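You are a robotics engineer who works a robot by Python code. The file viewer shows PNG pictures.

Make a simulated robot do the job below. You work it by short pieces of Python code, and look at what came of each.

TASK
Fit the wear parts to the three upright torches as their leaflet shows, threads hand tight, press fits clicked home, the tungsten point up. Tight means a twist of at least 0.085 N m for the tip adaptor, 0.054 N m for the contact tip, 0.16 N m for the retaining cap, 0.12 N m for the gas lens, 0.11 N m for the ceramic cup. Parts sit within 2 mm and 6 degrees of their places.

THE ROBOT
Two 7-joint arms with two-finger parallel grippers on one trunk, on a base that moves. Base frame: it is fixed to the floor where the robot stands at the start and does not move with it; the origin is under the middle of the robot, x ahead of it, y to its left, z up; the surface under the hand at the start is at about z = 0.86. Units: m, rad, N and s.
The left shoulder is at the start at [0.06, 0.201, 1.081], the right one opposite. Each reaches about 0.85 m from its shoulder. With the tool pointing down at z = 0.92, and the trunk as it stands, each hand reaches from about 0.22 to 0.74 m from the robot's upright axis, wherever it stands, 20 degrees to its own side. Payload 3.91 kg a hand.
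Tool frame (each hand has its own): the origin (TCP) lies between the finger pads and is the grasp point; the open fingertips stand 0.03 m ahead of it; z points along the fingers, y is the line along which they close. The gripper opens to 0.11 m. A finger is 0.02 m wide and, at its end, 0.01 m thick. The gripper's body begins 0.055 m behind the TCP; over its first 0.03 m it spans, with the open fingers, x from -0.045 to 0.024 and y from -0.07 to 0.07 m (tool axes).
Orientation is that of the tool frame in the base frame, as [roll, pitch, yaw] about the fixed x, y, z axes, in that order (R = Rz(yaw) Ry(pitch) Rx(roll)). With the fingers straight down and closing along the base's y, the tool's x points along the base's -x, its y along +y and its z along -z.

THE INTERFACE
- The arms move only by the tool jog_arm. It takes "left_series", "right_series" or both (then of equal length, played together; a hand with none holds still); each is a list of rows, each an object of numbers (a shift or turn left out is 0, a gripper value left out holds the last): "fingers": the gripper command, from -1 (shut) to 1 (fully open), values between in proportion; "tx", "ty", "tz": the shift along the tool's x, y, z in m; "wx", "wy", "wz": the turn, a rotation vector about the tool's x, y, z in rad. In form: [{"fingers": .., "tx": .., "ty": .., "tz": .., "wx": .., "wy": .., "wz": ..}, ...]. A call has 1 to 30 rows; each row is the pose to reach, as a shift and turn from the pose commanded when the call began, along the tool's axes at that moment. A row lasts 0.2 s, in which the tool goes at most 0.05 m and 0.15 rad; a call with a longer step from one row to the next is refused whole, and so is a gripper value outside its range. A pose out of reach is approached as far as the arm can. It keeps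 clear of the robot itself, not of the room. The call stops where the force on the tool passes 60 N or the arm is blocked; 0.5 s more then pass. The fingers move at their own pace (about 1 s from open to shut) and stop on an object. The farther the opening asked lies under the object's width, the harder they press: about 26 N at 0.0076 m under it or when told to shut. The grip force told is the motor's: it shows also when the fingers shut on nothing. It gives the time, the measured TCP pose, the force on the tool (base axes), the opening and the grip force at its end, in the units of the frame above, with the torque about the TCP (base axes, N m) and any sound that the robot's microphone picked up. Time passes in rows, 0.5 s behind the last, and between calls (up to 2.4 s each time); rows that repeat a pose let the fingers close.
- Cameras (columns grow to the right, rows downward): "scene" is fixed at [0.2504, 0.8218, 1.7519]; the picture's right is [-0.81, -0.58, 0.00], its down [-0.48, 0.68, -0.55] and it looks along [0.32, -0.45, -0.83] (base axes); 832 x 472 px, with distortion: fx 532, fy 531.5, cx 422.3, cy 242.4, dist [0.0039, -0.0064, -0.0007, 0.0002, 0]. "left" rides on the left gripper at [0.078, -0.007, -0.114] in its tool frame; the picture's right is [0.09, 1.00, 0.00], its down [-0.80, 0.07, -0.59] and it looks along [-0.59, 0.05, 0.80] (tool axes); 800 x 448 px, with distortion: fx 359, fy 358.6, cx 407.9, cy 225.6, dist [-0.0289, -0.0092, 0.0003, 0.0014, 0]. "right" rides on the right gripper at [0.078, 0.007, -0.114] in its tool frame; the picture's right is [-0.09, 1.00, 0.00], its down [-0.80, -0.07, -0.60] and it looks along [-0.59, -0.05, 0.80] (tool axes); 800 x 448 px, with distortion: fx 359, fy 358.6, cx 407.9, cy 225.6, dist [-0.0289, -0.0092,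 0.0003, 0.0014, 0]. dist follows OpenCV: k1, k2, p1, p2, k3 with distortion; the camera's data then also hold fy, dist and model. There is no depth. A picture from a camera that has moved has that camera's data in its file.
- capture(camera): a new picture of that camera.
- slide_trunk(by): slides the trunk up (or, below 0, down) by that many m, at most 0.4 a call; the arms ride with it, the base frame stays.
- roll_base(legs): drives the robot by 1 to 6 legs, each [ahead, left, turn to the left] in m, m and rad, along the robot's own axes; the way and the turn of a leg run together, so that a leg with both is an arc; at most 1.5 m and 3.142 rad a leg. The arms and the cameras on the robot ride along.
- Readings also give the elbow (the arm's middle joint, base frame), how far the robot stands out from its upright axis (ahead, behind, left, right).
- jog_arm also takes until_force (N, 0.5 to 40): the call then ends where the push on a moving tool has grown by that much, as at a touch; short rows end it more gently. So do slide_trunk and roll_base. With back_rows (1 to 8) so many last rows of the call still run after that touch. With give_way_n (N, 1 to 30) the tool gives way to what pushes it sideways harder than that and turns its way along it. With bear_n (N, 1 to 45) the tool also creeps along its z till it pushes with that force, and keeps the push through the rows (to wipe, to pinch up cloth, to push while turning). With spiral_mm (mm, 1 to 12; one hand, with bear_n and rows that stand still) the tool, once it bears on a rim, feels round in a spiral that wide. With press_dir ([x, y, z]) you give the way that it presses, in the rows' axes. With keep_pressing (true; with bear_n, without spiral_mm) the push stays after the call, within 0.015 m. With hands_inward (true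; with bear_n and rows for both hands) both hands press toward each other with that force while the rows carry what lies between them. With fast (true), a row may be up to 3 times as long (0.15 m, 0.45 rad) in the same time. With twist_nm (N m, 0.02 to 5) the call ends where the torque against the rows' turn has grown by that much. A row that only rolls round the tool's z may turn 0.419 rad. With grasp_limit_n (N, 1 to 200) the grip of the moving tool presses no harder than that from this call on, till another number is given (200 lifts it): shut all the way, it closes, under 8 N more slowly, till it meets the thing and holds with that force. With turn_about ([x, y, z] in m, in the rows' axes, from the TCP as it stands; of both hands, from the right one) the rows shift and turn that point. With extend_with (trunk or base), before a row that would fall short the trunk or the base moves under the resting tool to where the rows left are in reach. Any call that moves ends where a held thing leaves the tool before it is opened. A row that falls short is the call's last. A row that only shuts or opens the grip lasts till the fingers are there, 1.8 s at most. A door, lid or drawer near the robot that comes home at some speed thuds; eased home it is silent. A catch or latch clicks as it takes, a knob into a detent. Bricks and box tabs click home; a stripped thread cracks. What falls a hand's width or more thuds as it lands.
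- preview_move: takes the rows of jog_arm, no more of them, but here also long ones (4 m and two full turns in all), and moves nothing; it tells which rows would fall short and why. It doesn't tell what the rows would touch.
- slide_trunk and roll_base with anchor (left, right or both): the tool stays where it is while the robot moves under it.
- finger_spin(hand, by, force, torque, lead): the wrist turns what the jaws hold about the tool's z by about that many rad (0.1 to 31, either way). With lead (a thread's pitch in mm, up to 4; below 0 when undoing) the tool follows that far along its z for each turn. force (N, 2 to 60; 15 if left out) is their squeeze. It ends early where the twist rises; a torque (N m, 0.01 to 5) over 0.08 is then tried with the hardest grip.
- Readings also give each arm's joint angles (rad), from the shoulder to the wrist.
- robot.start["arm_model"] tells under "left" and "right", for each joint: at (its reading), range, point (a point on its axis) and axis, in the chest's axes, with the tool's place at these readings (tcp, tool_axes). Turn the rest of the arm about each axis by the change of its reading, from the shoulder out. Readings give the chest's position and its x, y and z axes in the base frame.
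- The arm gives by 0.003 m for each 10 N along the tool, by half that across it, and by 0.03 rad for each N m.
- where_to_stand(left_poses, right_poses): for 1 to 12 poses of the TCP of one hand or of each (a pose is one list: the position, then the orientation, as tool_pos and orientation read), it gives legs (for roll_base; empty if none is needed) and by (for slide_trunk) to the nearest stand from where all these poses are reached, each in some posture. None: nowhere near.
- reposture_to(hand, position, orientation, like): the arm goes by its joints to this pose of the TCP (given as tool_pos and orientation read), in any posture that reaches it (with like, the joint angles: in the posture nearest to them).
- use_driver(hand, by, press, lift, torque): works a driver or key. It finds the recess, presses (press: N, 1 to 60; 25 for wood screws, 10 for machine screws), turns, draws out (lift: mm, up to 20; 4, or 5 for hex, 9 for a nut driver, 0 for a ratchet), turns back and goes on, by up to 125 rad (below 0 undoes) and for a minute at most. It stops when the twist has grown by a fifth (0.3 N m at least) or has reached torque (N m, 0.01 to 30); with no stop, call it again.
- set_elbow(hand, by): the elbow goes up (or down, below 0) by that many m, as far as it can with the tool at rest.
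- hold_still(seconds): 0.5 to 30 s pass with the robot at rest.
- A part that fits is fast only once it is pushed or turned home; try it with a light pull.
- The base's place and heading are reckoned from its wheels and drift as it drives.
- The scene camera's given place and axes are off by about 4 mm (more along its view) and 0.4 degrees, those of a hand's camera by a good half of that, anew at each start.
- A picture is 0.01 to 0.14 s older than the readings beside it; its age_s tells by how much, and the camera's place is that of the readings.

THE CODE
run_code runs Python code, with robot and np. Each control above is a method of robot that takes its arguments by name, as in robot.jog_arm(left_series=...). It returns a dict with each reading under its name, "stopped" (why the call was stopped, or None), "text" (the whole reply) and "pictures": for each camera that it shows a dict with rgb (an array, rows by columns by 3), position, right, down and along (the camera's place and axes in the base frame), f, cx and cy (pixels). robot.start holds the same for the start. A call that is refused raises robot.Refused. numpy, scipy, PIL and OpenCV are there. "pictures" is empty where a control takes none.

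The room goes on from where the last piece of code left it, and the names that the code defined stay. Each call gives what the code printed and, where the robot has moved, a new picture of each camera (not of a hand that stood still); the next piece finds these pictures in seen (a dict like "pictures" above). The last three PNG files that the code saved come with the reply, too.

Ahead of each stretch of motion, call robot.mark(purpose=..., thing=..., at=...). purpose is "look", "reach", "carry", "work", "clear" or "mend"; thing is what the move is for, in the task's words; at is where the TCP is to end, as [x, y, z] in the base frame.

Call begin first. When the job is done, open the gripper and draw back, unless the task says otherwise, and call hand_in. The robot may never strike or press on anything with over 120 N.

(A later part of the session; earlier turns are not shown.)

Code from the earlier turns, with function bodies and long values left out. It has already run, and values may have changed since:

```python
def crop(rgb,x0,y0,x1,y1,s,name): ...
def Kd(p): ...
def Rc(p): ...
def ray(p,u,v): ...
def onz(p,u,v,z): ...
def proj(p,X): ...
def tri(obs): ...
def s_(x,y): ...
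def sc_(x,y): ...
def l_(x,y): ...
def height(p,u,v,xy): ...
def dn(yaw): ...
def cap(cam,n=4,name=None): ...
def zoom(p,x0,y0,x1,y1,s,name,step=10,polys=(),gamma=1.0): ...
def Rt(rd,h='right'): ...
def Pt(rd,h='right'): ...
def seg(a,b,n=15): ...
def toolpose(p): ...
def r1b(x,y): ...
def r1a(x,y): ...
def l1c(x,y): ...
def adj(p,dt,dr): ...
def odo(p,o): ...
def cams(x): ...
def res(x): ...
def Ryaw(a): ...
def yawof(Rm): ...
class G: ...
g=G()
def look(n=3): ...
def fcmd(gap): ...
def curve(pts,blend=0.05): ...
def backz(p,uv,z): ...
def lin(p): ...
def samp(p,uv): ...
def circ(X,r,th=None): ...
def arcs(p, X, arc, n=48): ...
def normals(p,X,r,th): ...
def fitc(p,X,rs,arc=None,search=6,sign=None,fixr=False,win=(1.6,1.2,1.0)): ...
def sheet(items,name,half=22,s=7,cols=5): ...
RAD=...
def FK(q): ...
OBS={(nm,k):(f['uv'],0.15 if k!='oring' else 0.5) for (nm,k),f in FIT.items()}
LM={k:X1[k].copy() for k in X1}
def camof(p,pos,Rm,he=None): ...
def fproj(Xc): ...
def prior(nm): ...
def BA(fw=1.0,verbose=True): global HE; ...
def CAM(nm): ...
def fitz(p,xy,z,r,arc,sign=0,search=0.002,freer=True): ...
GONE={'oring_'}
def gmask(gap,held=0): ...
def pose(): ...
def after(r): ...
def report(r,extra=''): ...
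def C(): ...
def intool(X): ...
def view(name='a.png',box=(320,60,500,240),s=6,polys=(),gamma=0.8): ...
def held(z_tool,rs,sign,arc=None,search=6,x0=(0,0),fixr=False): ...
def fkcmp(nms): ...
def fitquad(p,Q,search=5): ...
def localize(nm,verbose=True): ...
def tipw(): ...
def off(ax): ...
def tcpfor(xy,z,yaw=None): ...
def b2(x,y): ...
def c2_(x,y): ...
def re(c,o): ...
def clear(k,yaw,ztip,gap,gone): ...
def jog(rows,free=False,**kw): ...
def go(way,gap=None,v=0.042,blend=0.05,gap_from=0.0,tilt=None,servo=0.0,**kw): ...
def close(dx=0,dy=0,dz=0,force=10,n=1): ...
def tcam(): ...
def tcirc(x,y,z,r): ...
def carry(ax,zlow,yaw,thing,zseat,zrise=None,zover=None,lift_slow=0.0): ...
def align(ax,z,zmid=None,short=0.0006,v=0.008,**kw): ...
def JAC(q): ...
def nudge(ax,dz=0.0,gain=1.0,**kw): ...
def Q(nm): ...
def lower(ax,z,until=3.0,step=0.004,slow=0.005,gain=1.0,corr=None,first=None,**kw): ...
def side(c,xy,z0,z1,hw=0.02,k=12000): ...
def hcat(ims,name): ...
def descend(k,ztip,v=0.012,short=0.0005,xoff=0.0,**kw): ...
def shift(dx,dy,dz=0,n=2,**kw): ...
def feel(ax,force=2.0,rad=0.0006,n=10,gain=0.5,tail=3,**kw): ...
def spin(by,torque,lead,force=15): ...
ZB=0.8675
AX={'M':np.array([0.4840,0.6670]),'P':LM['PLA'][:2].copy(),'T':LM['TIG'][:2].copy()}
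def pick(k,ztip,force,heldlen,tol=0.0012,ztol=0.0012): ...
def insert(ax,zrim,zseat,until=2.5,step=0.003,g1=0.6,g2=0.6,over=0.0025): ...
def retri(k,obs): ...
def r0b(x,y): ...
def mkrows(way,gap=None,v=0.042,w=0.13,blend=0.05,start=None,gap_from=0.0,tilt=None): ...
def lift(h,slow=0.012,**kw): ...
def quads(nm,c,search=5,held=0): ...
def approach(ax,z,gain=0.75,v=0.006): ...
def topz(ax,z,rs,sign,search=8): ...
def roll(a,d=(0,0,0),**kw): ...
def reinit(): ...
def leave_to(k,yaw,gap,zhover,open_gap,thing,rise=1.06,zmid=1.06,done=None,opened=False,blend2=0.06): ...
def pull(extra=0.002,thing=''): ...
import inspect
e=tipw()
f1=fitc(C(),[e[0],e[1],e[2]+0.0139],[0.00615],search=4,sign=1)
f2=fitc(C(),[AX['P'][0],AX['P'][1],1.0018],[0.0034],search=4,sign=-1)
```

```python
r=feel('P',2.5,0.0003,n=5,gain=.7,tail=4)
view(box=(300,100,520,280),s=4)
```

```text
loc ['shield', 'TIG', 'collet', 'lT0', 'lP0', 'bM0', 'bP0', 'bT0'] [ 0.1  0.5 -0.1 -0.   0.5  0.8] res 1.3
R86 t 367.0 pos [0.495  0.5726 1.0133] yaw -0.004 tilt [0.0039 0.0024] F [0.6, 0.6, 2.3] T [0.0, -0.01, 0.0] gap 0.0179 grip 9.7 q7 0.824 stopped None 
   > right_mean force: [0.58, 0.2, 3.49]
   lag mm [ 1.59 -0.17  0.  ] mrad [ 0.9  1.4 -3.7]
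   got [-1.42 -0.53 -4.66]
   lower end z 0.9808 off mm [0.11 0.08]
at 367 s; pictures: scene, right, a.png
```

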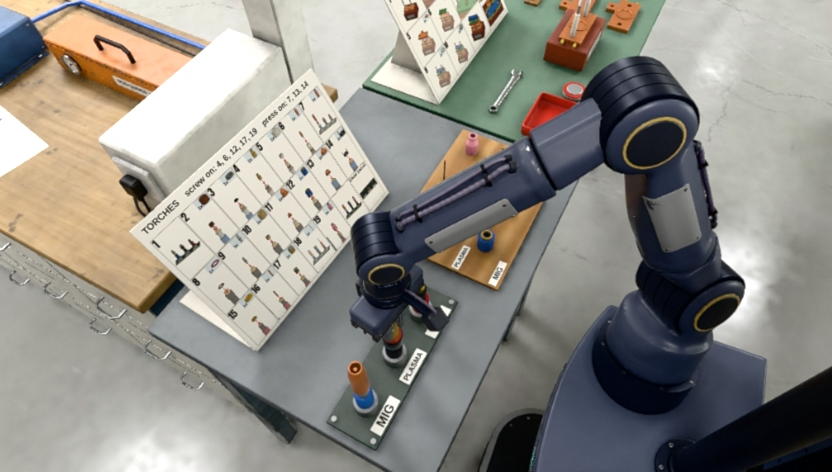

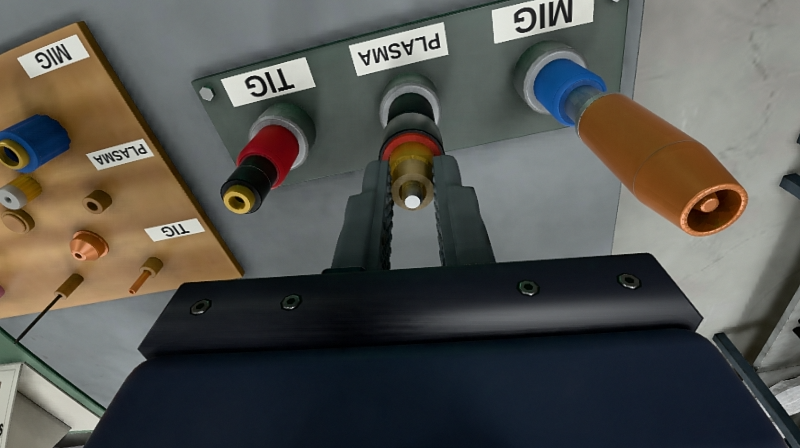

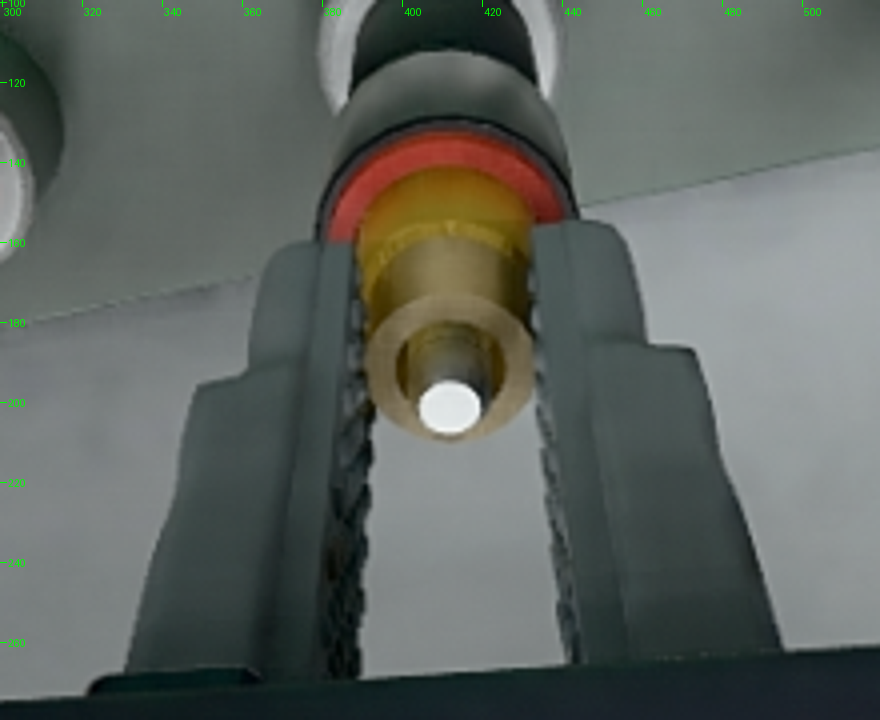

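```python
e=tipw()
f1=fitc(C(),[e[0],e[1],e[2]+0.0139],[0.00615],arc=(100,260),search=4,sign=1); print(f1['X'],f1['r'],f1['rms'])
f2=fitc(C(),[AX['P'][0],AX['P'][1],1.0018],[0.0034],search=4,sign=-1); print(f2['X'],f2['r'],f2['rms'])
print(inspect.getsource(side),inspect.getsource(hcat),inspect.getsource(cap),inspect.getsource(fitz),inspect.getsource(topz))
pl=robot.capture(camera='left')['pictures']['left']
zoom(pl,85,130,175,200,10,'b.png',10)
```

```text
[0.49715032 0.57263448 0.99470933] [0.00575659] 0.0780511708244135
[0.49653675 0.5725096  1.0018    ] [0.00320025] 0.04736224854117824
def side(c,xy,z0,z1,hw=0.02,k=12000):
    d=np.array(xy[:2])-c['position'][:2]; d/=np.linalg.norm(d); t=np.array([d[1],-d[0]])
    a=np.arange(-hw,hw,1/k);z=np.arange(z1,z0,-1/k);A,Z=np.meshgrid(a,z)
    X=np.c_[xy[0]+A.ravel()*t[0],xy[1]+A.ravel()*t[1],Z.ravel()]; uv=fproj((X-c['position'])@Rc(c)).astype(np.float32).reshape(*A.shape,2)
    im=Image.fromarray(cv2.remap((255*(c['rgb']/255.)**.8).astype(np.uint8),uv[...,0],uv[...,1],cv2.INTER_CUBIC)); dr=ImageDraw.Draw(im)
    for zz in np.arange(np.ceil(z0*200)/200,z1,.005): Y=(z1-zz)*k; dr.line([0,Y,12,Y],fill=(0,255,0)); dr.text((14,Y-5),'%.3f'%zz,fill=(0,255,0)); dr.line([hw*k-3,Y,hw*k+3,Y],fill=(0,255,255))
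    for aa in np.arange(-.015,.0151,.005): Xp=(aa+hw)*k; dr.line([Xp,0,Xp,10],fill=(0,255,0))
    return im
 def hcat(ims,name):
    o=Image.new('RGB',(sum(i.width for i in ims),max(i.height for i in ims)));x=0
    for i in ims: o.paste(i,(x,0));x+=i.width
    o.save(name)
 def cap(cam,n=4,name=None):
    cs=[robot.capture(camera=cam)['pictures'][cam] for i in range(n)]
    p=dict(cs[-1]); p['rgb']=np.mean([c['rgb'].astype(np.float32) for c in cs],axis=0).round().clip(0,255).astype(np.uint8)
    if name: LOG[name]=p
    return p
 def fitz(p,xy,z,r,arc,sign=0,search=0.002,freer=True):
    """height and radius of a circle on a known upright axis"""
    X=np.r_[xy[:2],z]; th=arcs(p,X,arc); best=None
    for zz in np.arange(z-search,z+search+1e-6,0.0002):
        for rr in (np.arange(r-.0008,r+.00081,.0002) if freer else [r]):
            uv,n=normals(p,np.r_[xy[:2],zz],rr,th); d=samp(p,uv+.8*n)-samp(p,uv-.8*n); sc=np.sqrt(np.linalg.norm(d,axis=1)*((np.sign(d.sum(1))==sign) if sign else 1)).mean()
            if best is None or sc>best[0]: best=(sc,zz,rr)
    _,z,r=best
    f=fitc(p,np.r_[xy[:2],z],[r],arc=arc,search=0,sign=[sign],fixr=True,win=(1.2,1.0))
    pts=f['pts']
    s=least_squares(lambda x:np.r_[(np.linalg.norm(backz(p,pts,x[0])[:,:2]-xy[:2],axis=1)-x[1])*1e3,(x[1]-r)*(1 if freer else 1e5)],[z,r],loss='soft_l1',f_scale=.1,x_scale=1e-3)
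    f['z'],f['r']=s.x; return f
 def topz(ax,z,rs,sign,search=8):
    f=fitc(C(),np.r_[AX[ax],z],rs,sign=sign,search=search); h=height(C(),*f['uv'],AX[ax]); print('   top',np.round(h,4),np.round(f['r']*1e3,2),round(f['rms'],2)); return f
at 367 s; pictures: b.png
```

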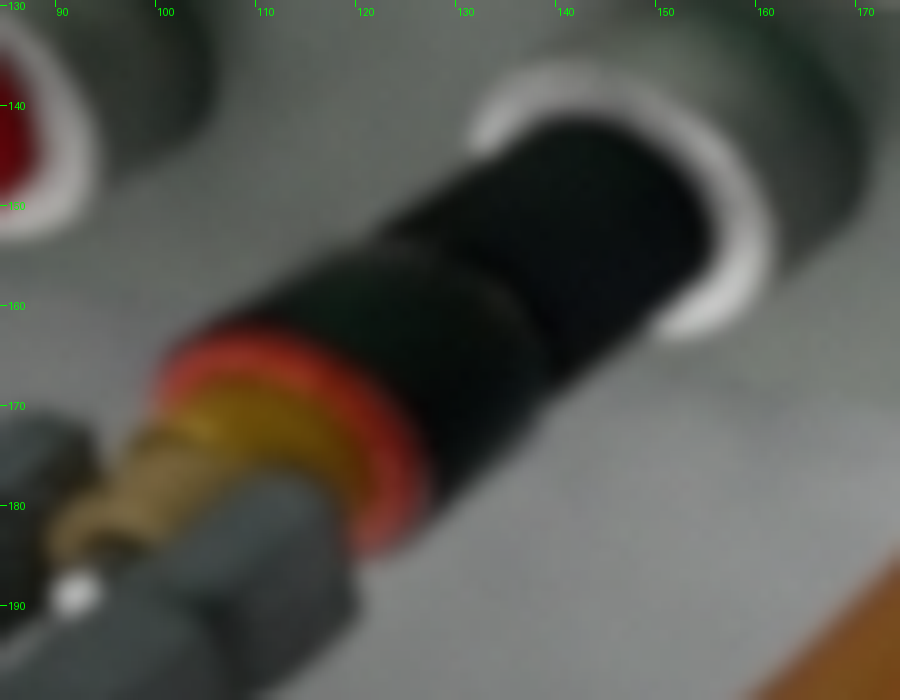

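```python
print(GONE, {k:np.round(v,4).tolist() for k,v in LM.items() if k not in GONE}); print(RAD)
for y in np.arange(-1.4,1.3,0.2): print(round(y,1),clear('pnozzle',y,0.870,0.032,GONE))
```

```text
{'ctip', 'spring', 'adaptor', 'oring', 'swirl', 'mnoz', 'brown', 'oring_', 'electrode', 'white'} {'c1': [0.4656, 0.0109, 0.8612], 'c2': [0.4187, 0.3581, 0.8655], 'c3': [0.6545, 0.3892, 0.8686], 'yellow': [0.5037, 0.1162, 0.8756], 'standoff': [0.5784, 0.0745, 0.8736], 'pnozzle': [0.5904, 0.1235, 0.8836], 'pink': [0.646, 0.0892, 0.9179], 'lens': [0.5307, 0.2344, 0.8912], 'cap': [0.4892, 0.2854, 0.9073], 'tholder': [0.6407, 0.2072, 0.8914], 'disc': [0.5629, 0.1973, 0.8745], 'shield': [0.5977, 0.2539, 0.8864], 'TIG': [0.508, 0.4785, 0.9702], 'MIG': [0.4829, 0.6688, 0.9949], 'b1': [0.4746, 0.431, 0.8709], 'b2': [0.4381, 0.7089, 0.8715], 'tung': [0.6401, 0.2074, 0.9526], 'collet': [0.6279, 0.3054, 0.9074], 'PLA': [0.496, 0.5727, 0.9801], 'b3': [0.512, 0.7183, 0.8707], 'lT0': [0.4664, 0.4406, 0.8673], 'lT1': [0.4584, 0.5041, 0.867], 'lT2': [0.4781, 0.5069, 0.8675], 'lT3': [0.4862, 0.4437, 0.8679], 'lP0': [0.4542, 0.5353, 0.8679], 'lP1': [0.4462, 0.5988, 0.8676], 'lP2': [0.4662, 0.601, 0.8668], 'lP3': [0.4743, 0.5375, 0.8673], 'lM0': [0.4423, 0.6292, 0.8667], 'lM1': [0.4342, 0.693, 0.8668], 'lM2': [0.4541, 0.6956, 0.8671], 'lM3': [0.4622, 0.6319, 0.8673], 'bM0': [0.432, 0.2964, 0.8676], 'bM1': [0.4249, 0.3518, 0.8675], 'bM2': [0.4397, 0.3541, 0.8678], 'bM3': [0.4468, 0.2984, 0.8677], 'bP0': [0.5093, 0.3064, 0.8677], 'bP1': [0.5022, 0.3619, 0.8678], 'bP2': [0.517, 0.3639, 0.8678], 'bP3': [0.5242, 0.3082, 0.8676], 'bT0': [0.5866, 0.3163, 0.8679], 'bT1': [0.5794, 0.372, 0.8679], 'bT2': [0.5944, 0.3738, 0.8678], 'bT3': [0.6014, 0.3183, 0.8679], 'flange': [0.4838, 0.667, 0.9637], 'legA':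 [0.5748, 0.0886, 0.8901], 'legB': [0.5834, 0.0605, 0.8903]}
{'oring': ([0.0118], [0]), 'yellow': ([0.0078, 0.013], [1, -1]), 'white': ([0.0057, 0.0095], [1, -1]), 'brown': ([0.0083], [1]), 'lens': ([0.0029, 0.0096], [1, -1]), 'swirl': ([0.0061, 0.0094], [1, -1]), 'shield': ([0.003], [1]), 'mnoz': ([0.0081, 0.0099], [1, -1]), 'adaptor': ([0.0035, 0.0052], [1, -1]), 'spring': ([0.0085], [1]), 'cap': ([0.0079, 0.0103], [1, -1]), 'pink': ([0.0061, 0.0092], [1, -1]), 'TIG': ([0.0042, 0.0067], [1, -1]), 'PLA': ([0.0048, 0.0107], [1, -1]), 'disc': ([0.009], [0]), 'collet': ([0.002], [1])}
-1.4 (np.float64(0.017819777900786316), 'standoff')
-1.2 (np.float64(0.012891740637768014), 'standoff')
-1.0 (np.float64(0.006783628485670344), 'standoff')
-0.8 (np.float64(0.0019525824826482803), 'standoff')
-0.6 (np.float64(0.00016895554472583577), 'standoff')
-0.4 (np.float64(0.0018680248673422079), 'standoff')
-0.2 (np.float64(0.0024761584265715134), 'standoff')
-0.0 (np.float64(0.0010719668360623935), 'standoff')
0.2 (np.float64(0.0004022345475066212), 'standoff')
0.4 (np.float64(0.003606577391003566), 'standoff')
0.6 (np.float64(0.009164741926603437), 'standoff')
0.8 (np.float64(0.015056704843285054), 'standoff')
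1.0 (np.float64(0.01927172722529094), 'standoff')
1.2 (np.float64(0.018299488701744193), 'pink')
at 367 s; pictures: none, as the robot has not moved
```

```python
leave_to('pnozzle',0.85,0.032,0.926,0.028,'plasma nozzle',rise=1.075,zmid=1.04,done='swirl ring')
X=LM['pnozzle']; u,v=proj(C(),X[None])[0]; print(u,v, intool(X))
view(box=(int(u-60),int(v-50),int(u+60),int(v+40)),s=7,polys=[circ(X,0.002),circ(np.r_[X[:2],ZB],0.0095)])
pl=cap('left',4); zoom(pl,75,130,175,205,9,'b.png',10)
```

```text
loc ['lens', 'bP0'] [ 0.1  0.1  0.1  0.7 -0.1 -0.9] res 0.4
R87 t 372.2 pos [0.5908 0.1218 0.9263] yaw 0.850 tilt [ 0.0058 -0.0033] F [-0.2, -0.3, 0.0] T [-0.04, 0.0, 0.0] gap 0.0321 grip 0.0 q7 -1.131 stopped None 
   lag mm [ 0.47 -1.76  0.35] mrad [ 2.8 -4.3 -0.2]
   err mm [ 0.47 -1.76  0.35] rows 16
414.48637419307556 165.6642492531676 [-0.00073082  0.00145309  0.04274266]
Traceback (most recent call last):
  File "code101", line 3, in <module>
    view(box=(int(u-60),int(v-50),int(u+60),int(v+40)),s=7,polys=[circ(X,0.002),circ(np.r_[X[:2],ZB],0.0095)])
    ~~~~^^^^^^^^^^^^^^^^^^^^^^^^^^^^^^^^^^^^^^^^^^^^^^^^^^^^^^^^^^^^^^^^^^^^^^^^^^^^^^^^^^^^^^^^^^^^^^^^^^^^^^
  File "code17", line 43, in view
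    def view(name='a.png',box=(320,60,500,240),s=6,polys=(),gamma=0.8): zoom(g.p,*box,s,name,20,polys,gamma)
                                                                        ~~~~^^^^^^^^^^^^^^^^^^^^^^^^^^^^^^^^
  File "code6", line 21, in zoom
    q=np.atleast_2d(q); Q=(q-[x0,y0]+.5)*s
                           ~^~~~~~~~
ValueError: operands could not be broadcast together with shapes (48,3) (2,)
at 372 s; pictures: scene, right
```

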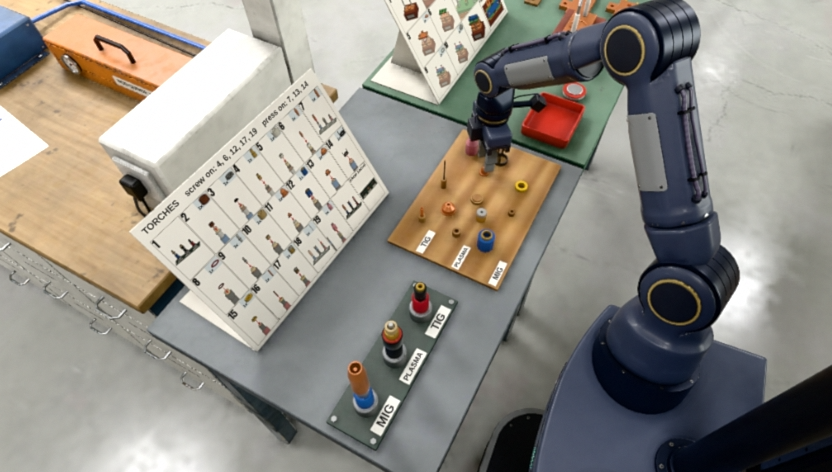

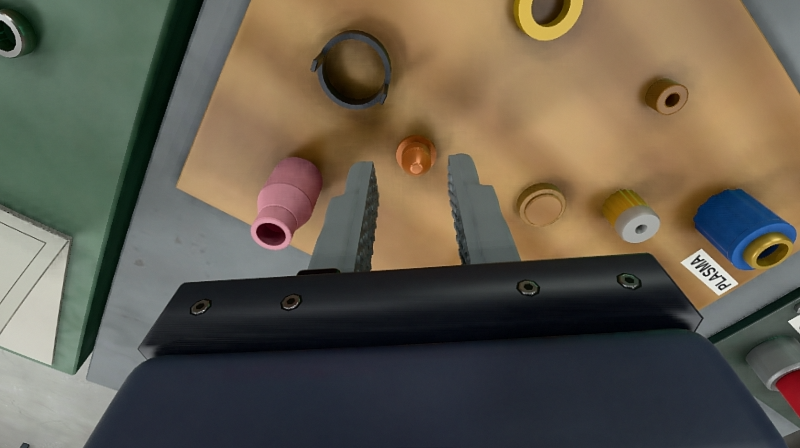

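```python
X=LM['pnozzle']; u,v=proj(C(),X[None])[0]
view(box=(int(u-40),int(v-40),int(u+40),int(v+25)),s=12,polys=[proj(C(),circ(X,0.002)),proj(C(),circ(np.r_[X[:2],ZB],0.0095))])
pl=cap('left',4); zoom(pl,75,130,175,205,9,'b.png',10)
```

```text
at 372 s; pictures: a.png, b.png
```

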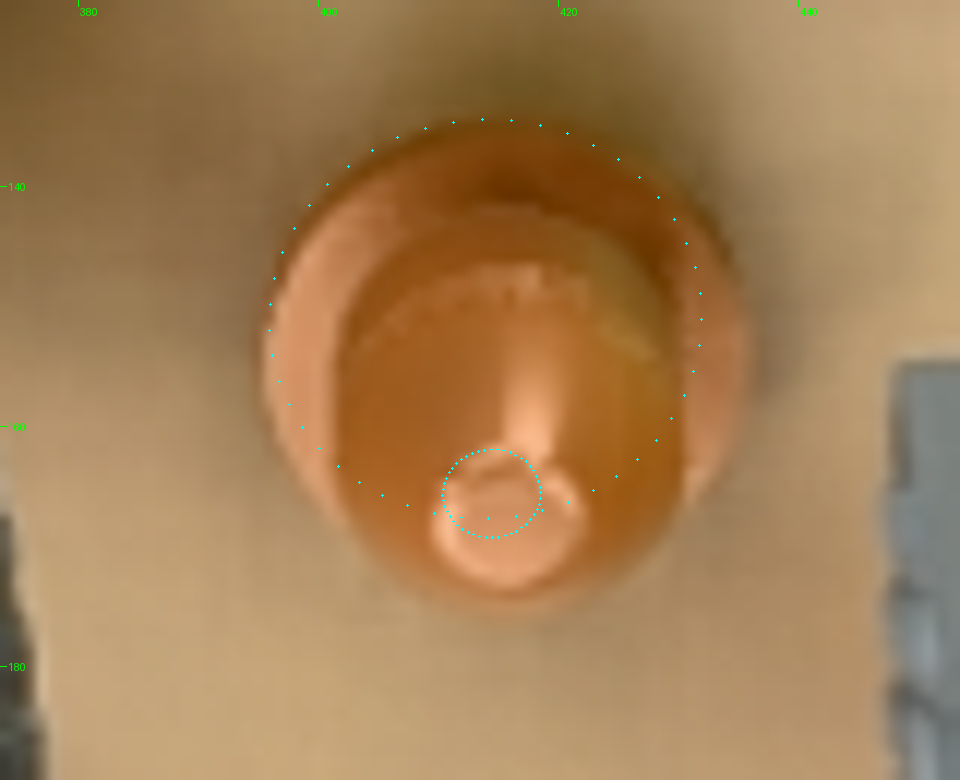

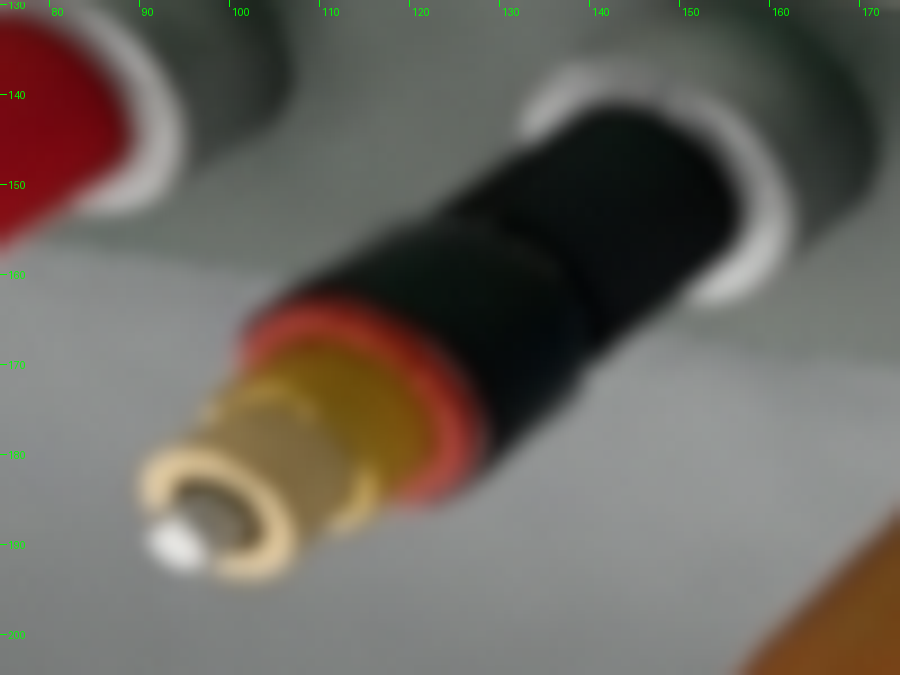

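```python
c=C(); X=LM['pnozzle']
ft=fitc(c,X+[0.001,0.0,0],[0.003],search=4,sign=-1); print('top',ft['X'],ft['r'],ft['rms'],ft['uv'])
for z in (ZB,ZB+0.002,ZB+0.003):
    fb=fitc(c,np.r_[X[:2],z]+[0,0.001,0],[0.0103],arc=(-100,100),search=4,sign=0); print(z,fb['X'],fb['r'],fb['rms'],fb['n'], height(c,*ft['uv'],fb['X'][:2]))
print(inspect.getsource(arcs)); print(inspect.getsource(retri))
print([ (o) for o in OBS if 'pnozzle' in o][:10] if isinstance(OBS,list) else type(OBS))
sc=cap('scene',4)
hcat([side(sc,X,0.86,0.895),side(c,X,0.86,0.895)],'a.png')
```

```text
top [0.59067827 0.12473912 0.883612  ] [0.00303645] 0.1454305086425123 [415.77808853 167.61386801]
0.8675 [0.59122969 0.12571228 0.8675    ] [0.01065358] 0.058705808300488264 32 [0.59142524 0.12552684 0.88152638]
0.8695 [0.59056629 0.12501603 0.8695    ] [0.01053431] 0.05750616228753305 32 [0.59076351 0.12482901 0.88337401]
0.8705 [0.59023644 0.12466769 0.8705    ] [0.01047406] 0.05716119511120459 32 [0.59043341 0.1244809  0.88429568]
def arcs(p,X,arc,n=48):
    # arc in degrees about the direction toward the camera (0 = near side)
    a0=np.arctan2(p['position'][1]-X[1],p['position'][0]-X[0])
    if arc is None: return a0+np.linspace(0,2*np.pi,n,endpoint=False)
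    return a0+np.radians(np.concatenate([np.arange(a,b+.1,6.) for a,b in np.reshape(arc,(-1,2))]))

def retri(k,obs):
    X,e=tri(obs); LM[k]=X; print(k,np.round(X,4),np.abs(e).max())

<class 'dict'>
at 372 s; pictures: a.png
```

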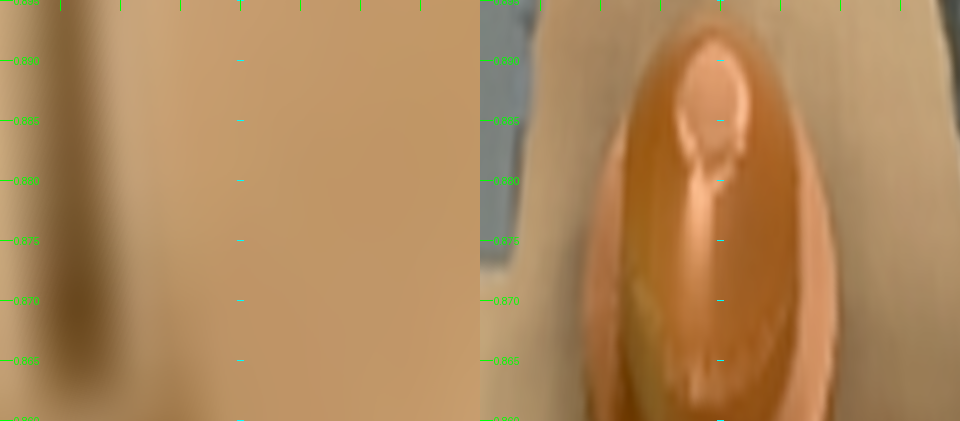

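```python
A=np.array([0.5910,0.1254])
fb=fitc(c,np.r_[A,ZB],[0.0106],arc=(-70,70),search=2,sign=0); print(fb['X'],fb['r'],fb['rms'])
for (u_,v_,nm) in ((416,141.5,'junction'),(416,146.4,'cone start')):
    d=c['position'][:2]-A; d/=np.linalg.norm(d); print(nm,height(c,u_,v_,A+d*0.0074))
view(box=(390,128,442,180),s=18,gamma=0.6,polys=[proj(c,circ(np.r_[A,0.8705],0.0074)),proj(c,circ(np.r_[A,0.8705],0.0105)),proj(c,circ(np.r_[A,0.8755],0.0074)),proj(c,circ(np.r_[A,0.882],0.003))])
```

```text
[0.59111388 0.12573156 0.8675    ] [0.01067457] 0.03959446861438009
junction [0.58557002 0.12034507 0.86749085]
cone start [0.58565952 0.1202625  0.87355364]
at 372 s; pictures: a.png
```

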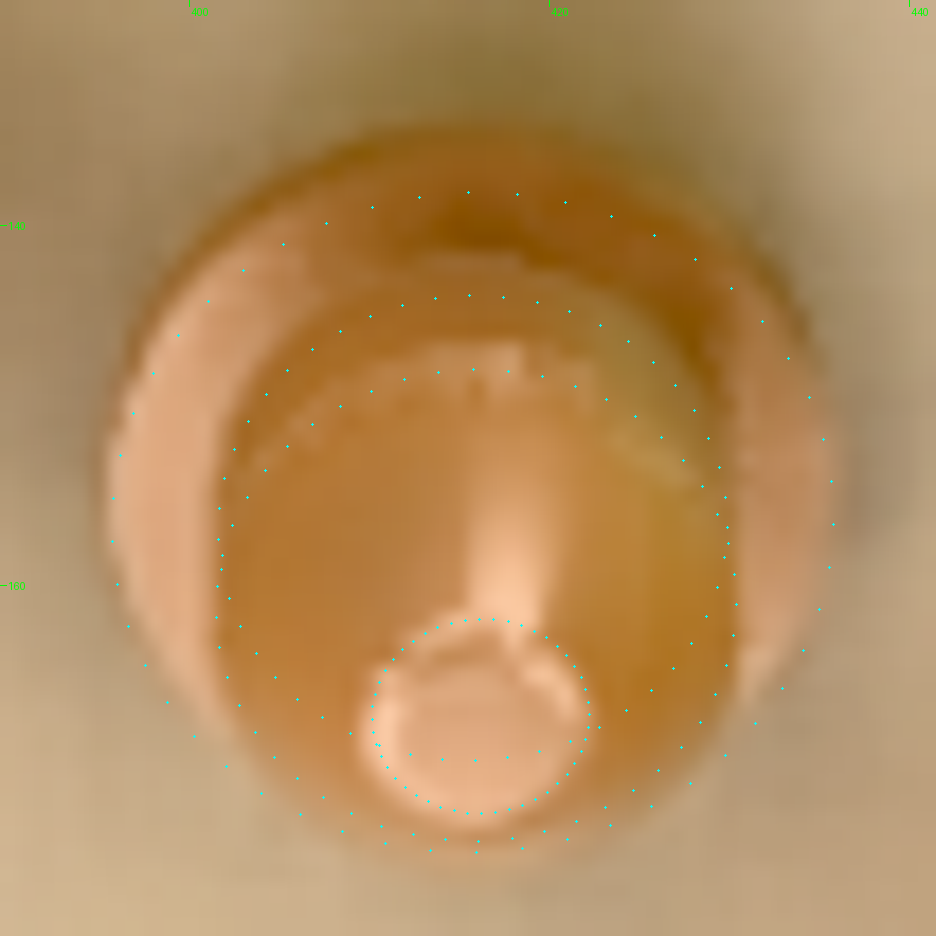

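```python
LM['pnozzle']=np.array([0.5907,0.1250,0.8832])
robot.mark(purpose='reach',thing='plasma nozzle',at=[0.5907,0.125,0.9013])
t=descend('pnozzle',0.8713)
c=C(); X=LM['pnozzle']
ft=fitc(c,X,[0.003],search=4,sign=-1); print('top',ft['X'],ft['r'],ft['rms'],ft['uv'])
view(box=(370,140,460,215),s=10,gamma=0.7,polys=[proj(c,circ(np.r_[X[:2],0.870],0.0077)),proj(c,circ(np.r_[X[:2],0.870],0.0105)),proj(c,circ(X,0.003))])
```

```text
loc ['bP0'] [-0.9  0.1  0.2  0.8  0.5  1.3] res 0.5
R88 t 373.4 pos [0.5904 0.1258 0.9012] yaw 0.852 tilt [ 0.0054 -0.003 ] F [0.1, -0.7, 0.4] T [0.05, 0.02, 0.01] gap 0.0321 grip 0.1 q7 -1.126 stopped None 
   lag mm [ 0.08 -0.18  0.23] mrad [ 2.4 -4.   1.6]
   part in tool [ 0.52 -0.79 18.03] tips z 0.8712
top [0.59135039 0.12500369 0.8832    ] [0.00299313] 0.12929279079295133 [408.93071922 190.39168961]
at 373 s; pictures: scene, right, a.png
```

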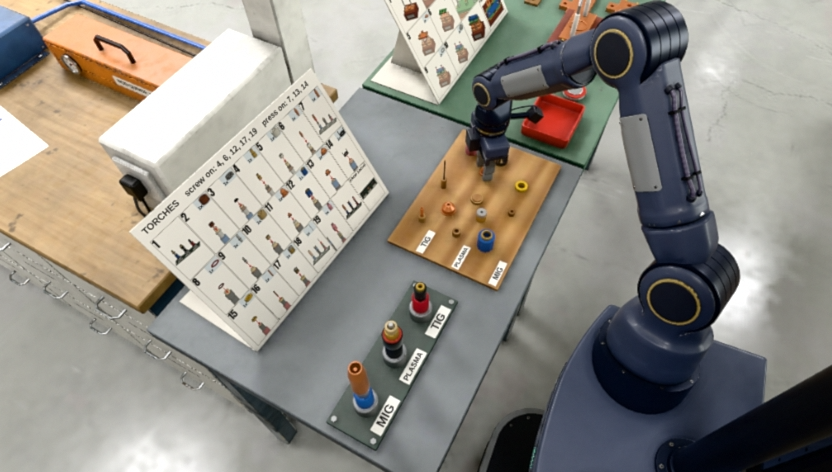

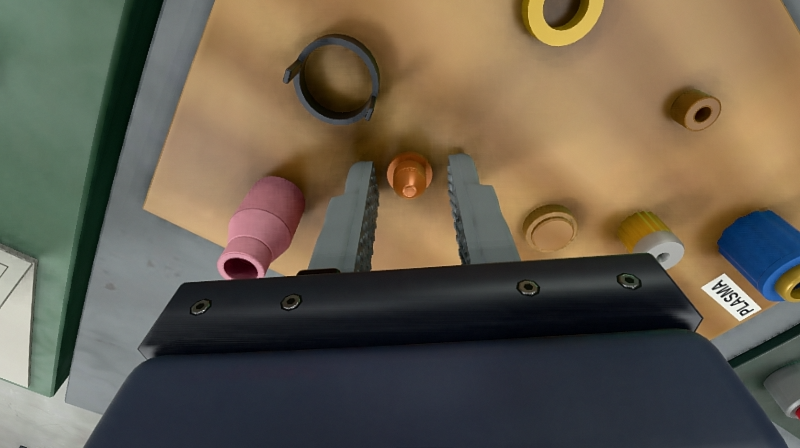

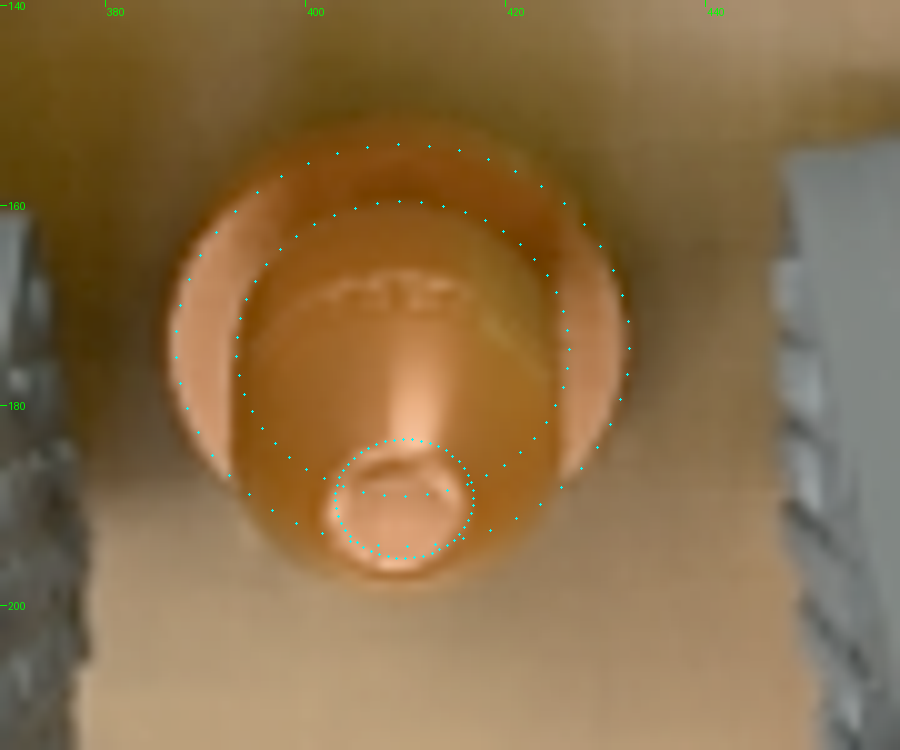

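```python
GONE.add('pnozzle'); g.held=0.004
close(0,-0.0008,0,force=11)
g.zt=pose()[0][2]-0.8836; g.zb=pose()[0][2]-ZB; print(g.zt,g.zb)
f=held(g.zt,[0.003],-1,search=5)
f2=held(g.zb-0.0025,[0.0105],0,arc=(-40,40),search=2,fixr=True)
view(box=(370,140,460,215),s=10,gamma=0.7)
```

```text
loc ['bP0'] [-0.1 -0.1 -0.1  0.1 -0.1  0.4] res 0.7
R89 t 375.2 pos [0.591  0.1263 0.902 ] yaw 0.852 tilt [0.0055 0.0001] F [-0.7, 0.0, 2.5] T [0.03, 0.01, -0.01] gap 0.0144 grip 10.0 q7 -1.126 stopped None 
   > right_mean force: [-0.06, 0.34, 1.01]
   lag mm [0.07 0.86 0.96] mrad [ 2.5 -0.9  1.8]
0.01839333644675134 0.034493336446751344
   held [ 0.27 -0.18 18.39] r [2.99] rms 0.14 42
   held [ 1.21 -0.94 31.99] r [10.5] rms 0.05 9
at 375 s; pictures: scene, right, a.png
```

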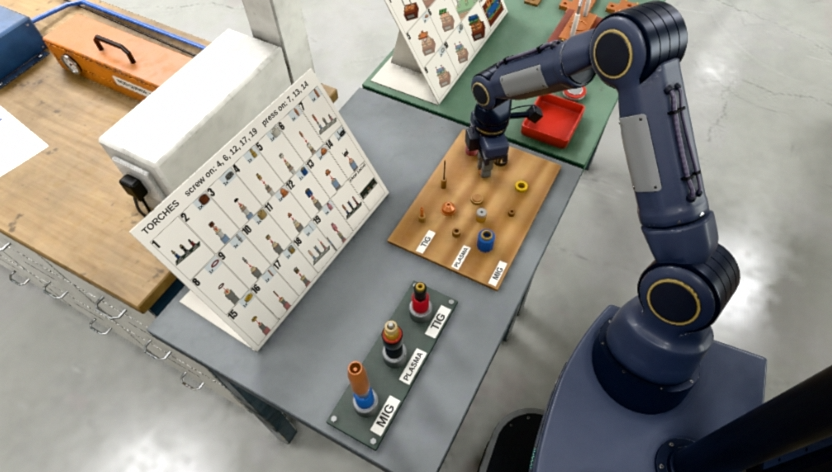

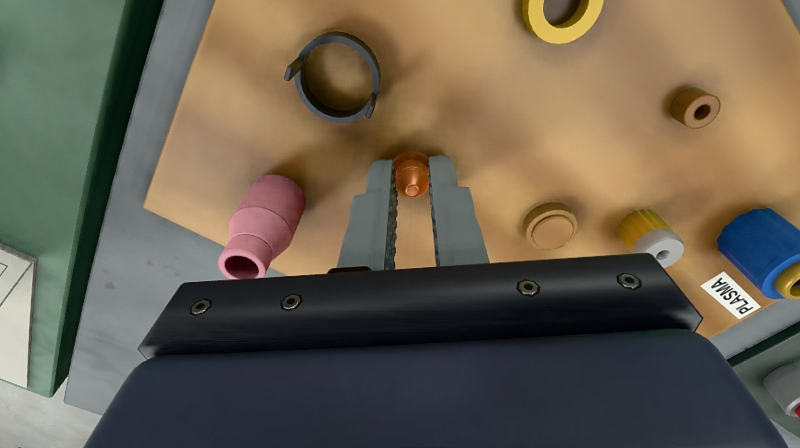

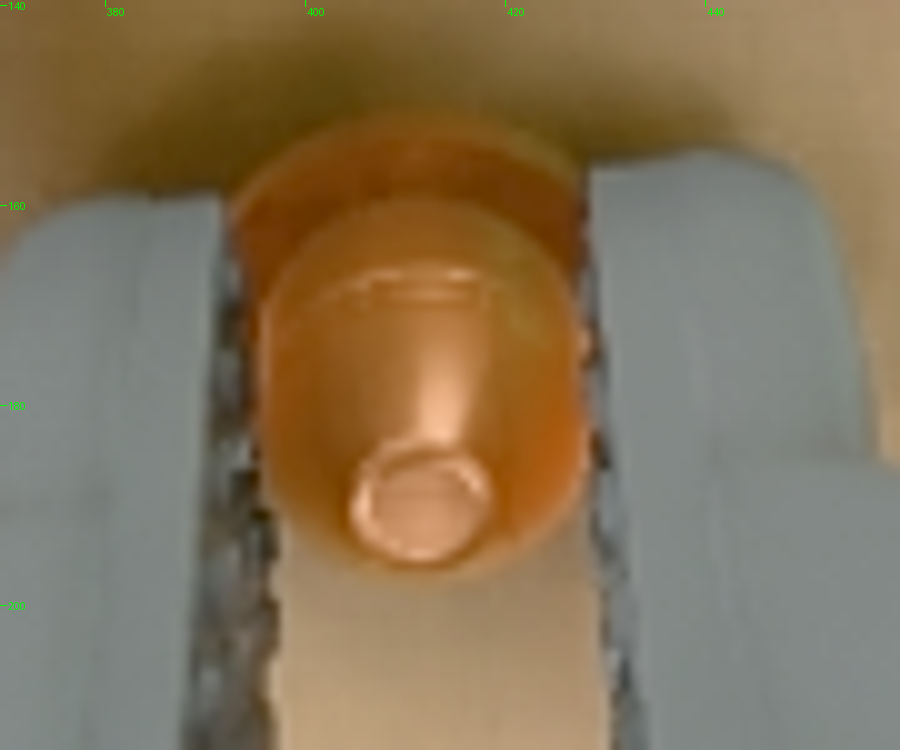

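```python
g.tip=np.array([0.0003,-0.0001,0.0345])
g.cp=g.cp+0.6*(pose()[0]-g.cp)
carry('P',1.014,0.3,'plasma nozzle',0.994,zrise=1.05,zover=1.085)
f=held(g.zt,[0.003],-1,search=5)
view(box=(350,100,480,215),s=8,gamma=0.7,polys=[proj(C(),circ(np.r_[AX['P'],0.9940],0.0094)),proj(C(),circ(np.r_[AX['P'],0.9801],0.0113))])
```

```text
loc ['shield', 'TIG', 'collet', 'lT0', 'lP0', 'lM0', 'bP0', 'bT0'] [-0.1 -0.6 -0.4 -0.2  0.6  0.6] res 1.6
R90 t 379.7 pos [0.4933 0.5726 1.0487] yaw 0.299 tilt [ 0.0039 -0.0006] F [0.0, 0.3, -0.1] T [0.0, 0.0, -0.01] gap 0.0144 grip 10.2 q7 0.565 stopped None 
   lag mm [-2.97 -0.28  0.15] mrad [ 0.9 -1.6 -0.8]
   err mm [-2.97 -0.28  0.15] rows 17
   lower end z 1.0142 off mm [-2.95 -0.14]
   held [-0.05 -0.1  18.39] r [2.85] rms 0.1 41
at 380 s; pictures: scene, right, a.png
```

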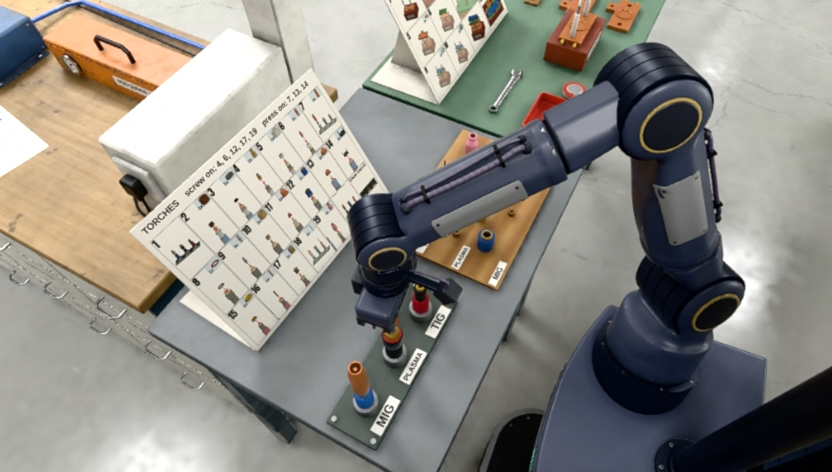

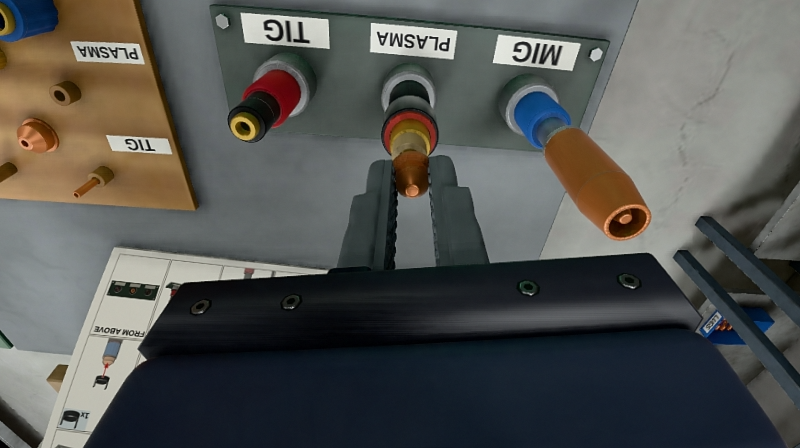

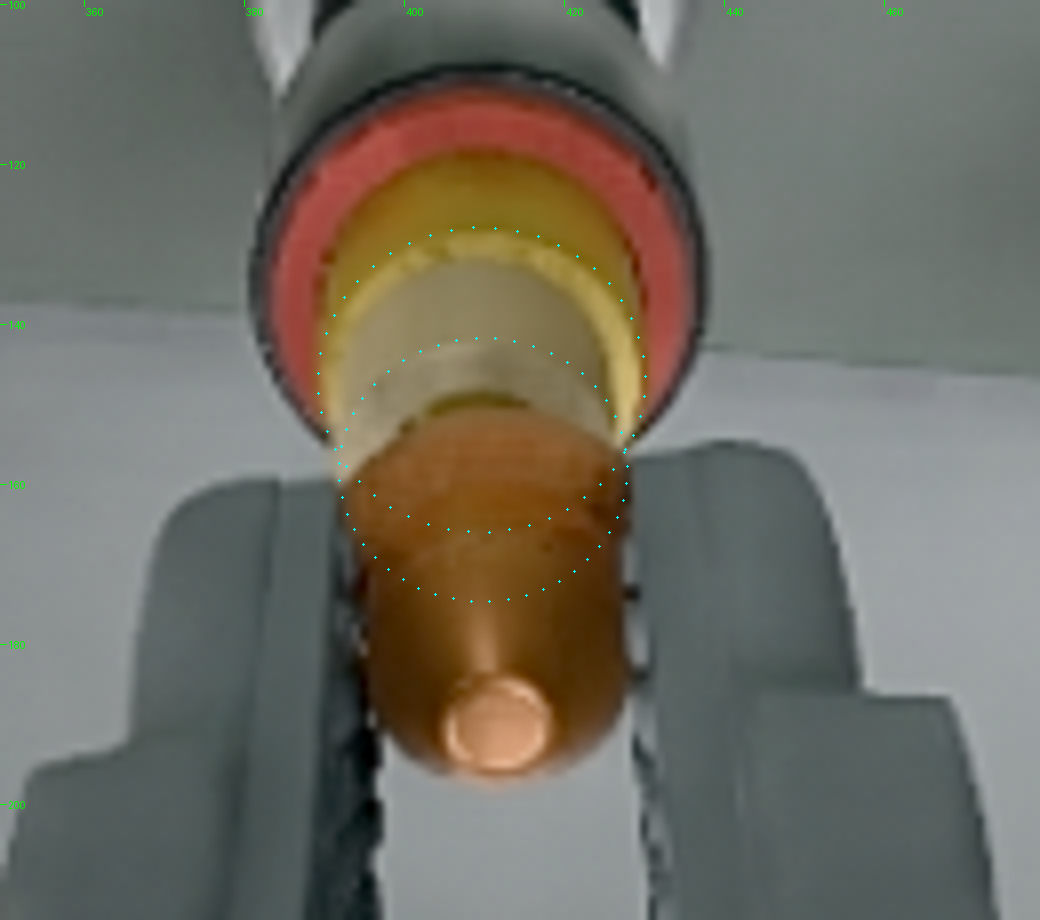

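```python
g.tip=np.array([0.0001,-0.0001,0.0345])
approach('P',1.0042,gain=0.75)
view(box=(350,100,480,215),s=8,gamma=0.7,polys=[proj(C(),circ(np.r_[AX['P'],0.9940],0.0094)),proj(C(),circ(np.r_[AX['P'],0.9801],0.0113))])
```

```text
loc ['shield', 'TIG', 'collet', 'lT0', 'lP0', 'lM0', 'bP0', 'bT0'] [ 0.3 -1.2  0.2 -0.7  0.6  0.2] res 1.0
R91 t 380.7 pos [0.4974 0.5731 1.0376] yaw 0.299 tilt [ 0.0034 -0.0011] F [0.4, 0.2, 0.1] T [-0.01, -0.01, -0.03] gap 0.0144 grip 10.3 q7 0.559 stopped None 
   lag mm [-0.51  0.15 -0.93] mrad [ 0.4 -2.1 -0.8]
   lower end z 1.0031 off mm [1.34 0.34]
at 381 s; pictures: scene, right, a.png
```

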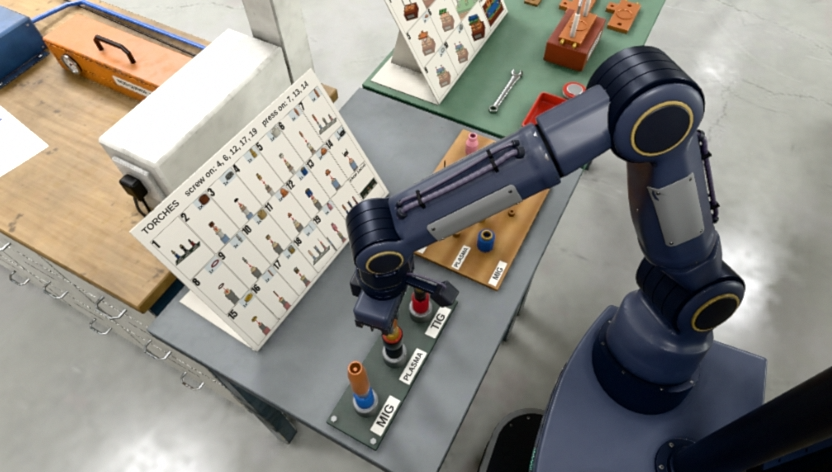

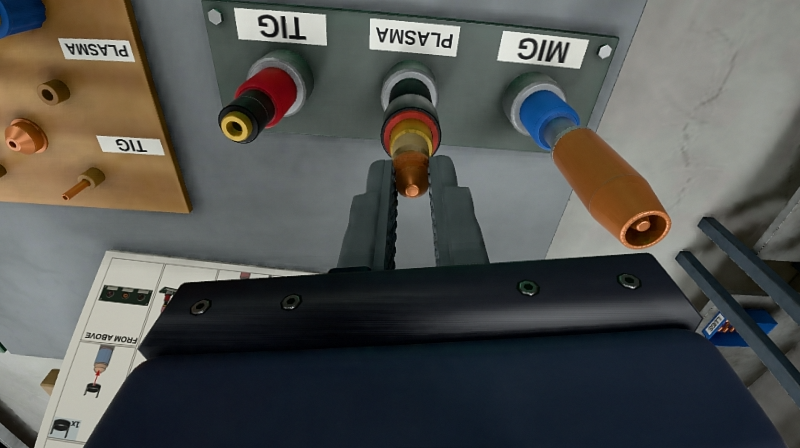

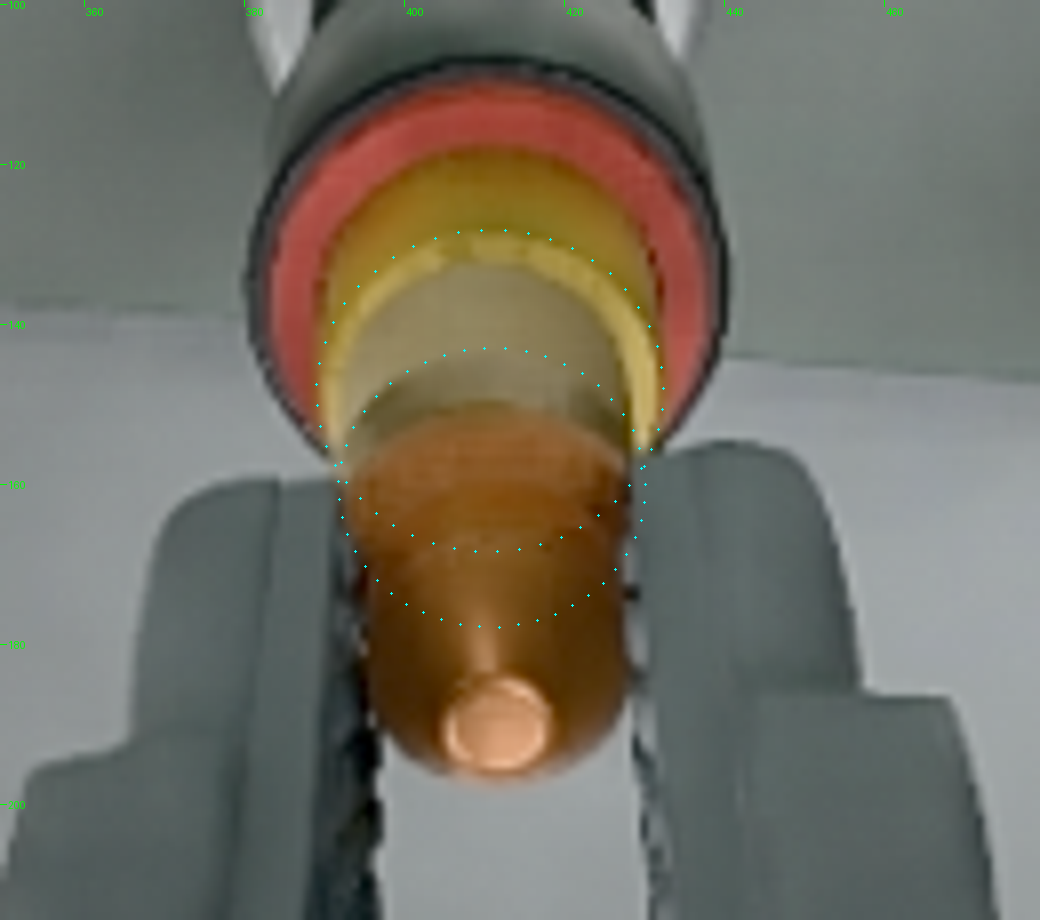

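```python
lower('P',0.9915,until=3.0,step=0.003,slow=0.005,gain=0.8)
f=held(g.zt,[0.003],-1,search=5)
view(box=(350,100,480,215),s=8,gamma=0.7,polys=[proj(C(),circ(np.r_[AX['P'],0.9940],0.0094)),proj(C(),circ(np.r_[AX['P'],0.9801],0.0113))])
```

```text
loc ['TIG', 'collet', 'lT0', 'lP0', 'lM0', 'bP0', 'bT0'] [ 0.5 -0.4 -0.1 -0.  -0.1  0.1] res 1.5
R92 t 382.6 pos [0.4967 0.5729 1.0287] yaw 0.299 tilt [ 0.0032 -0.0007] F [-0.1, -0.4, -0.6] T [-0.01, -0.02, 0.01] gap 0.0144 grip 10.4 q7 0.562 stopped stopped in row 7 (right hand): the force on the tool changed by as much as was asked; the commanded pose now lies on the row's line, as far along as the tool got 
   > stopped in row 7 (right hand): the force on the tool changed by as much as was asked; the commanded pose now lies on the row's line, as far along as the tool got
   lag mm [-0.14  0.26  0.  ] mrad [ 0.2 -1.7 -1. ]
   corr [-1.07 -0.27] got [-0.71 -0.16 -8.92]
   lower end z 0.9942 off mm [0.62 0.18]
   held [-0.07 -0.1  18.39] r [2.85] rms 0.1 41
at 383 s; pictures: scene, right, a.png
```

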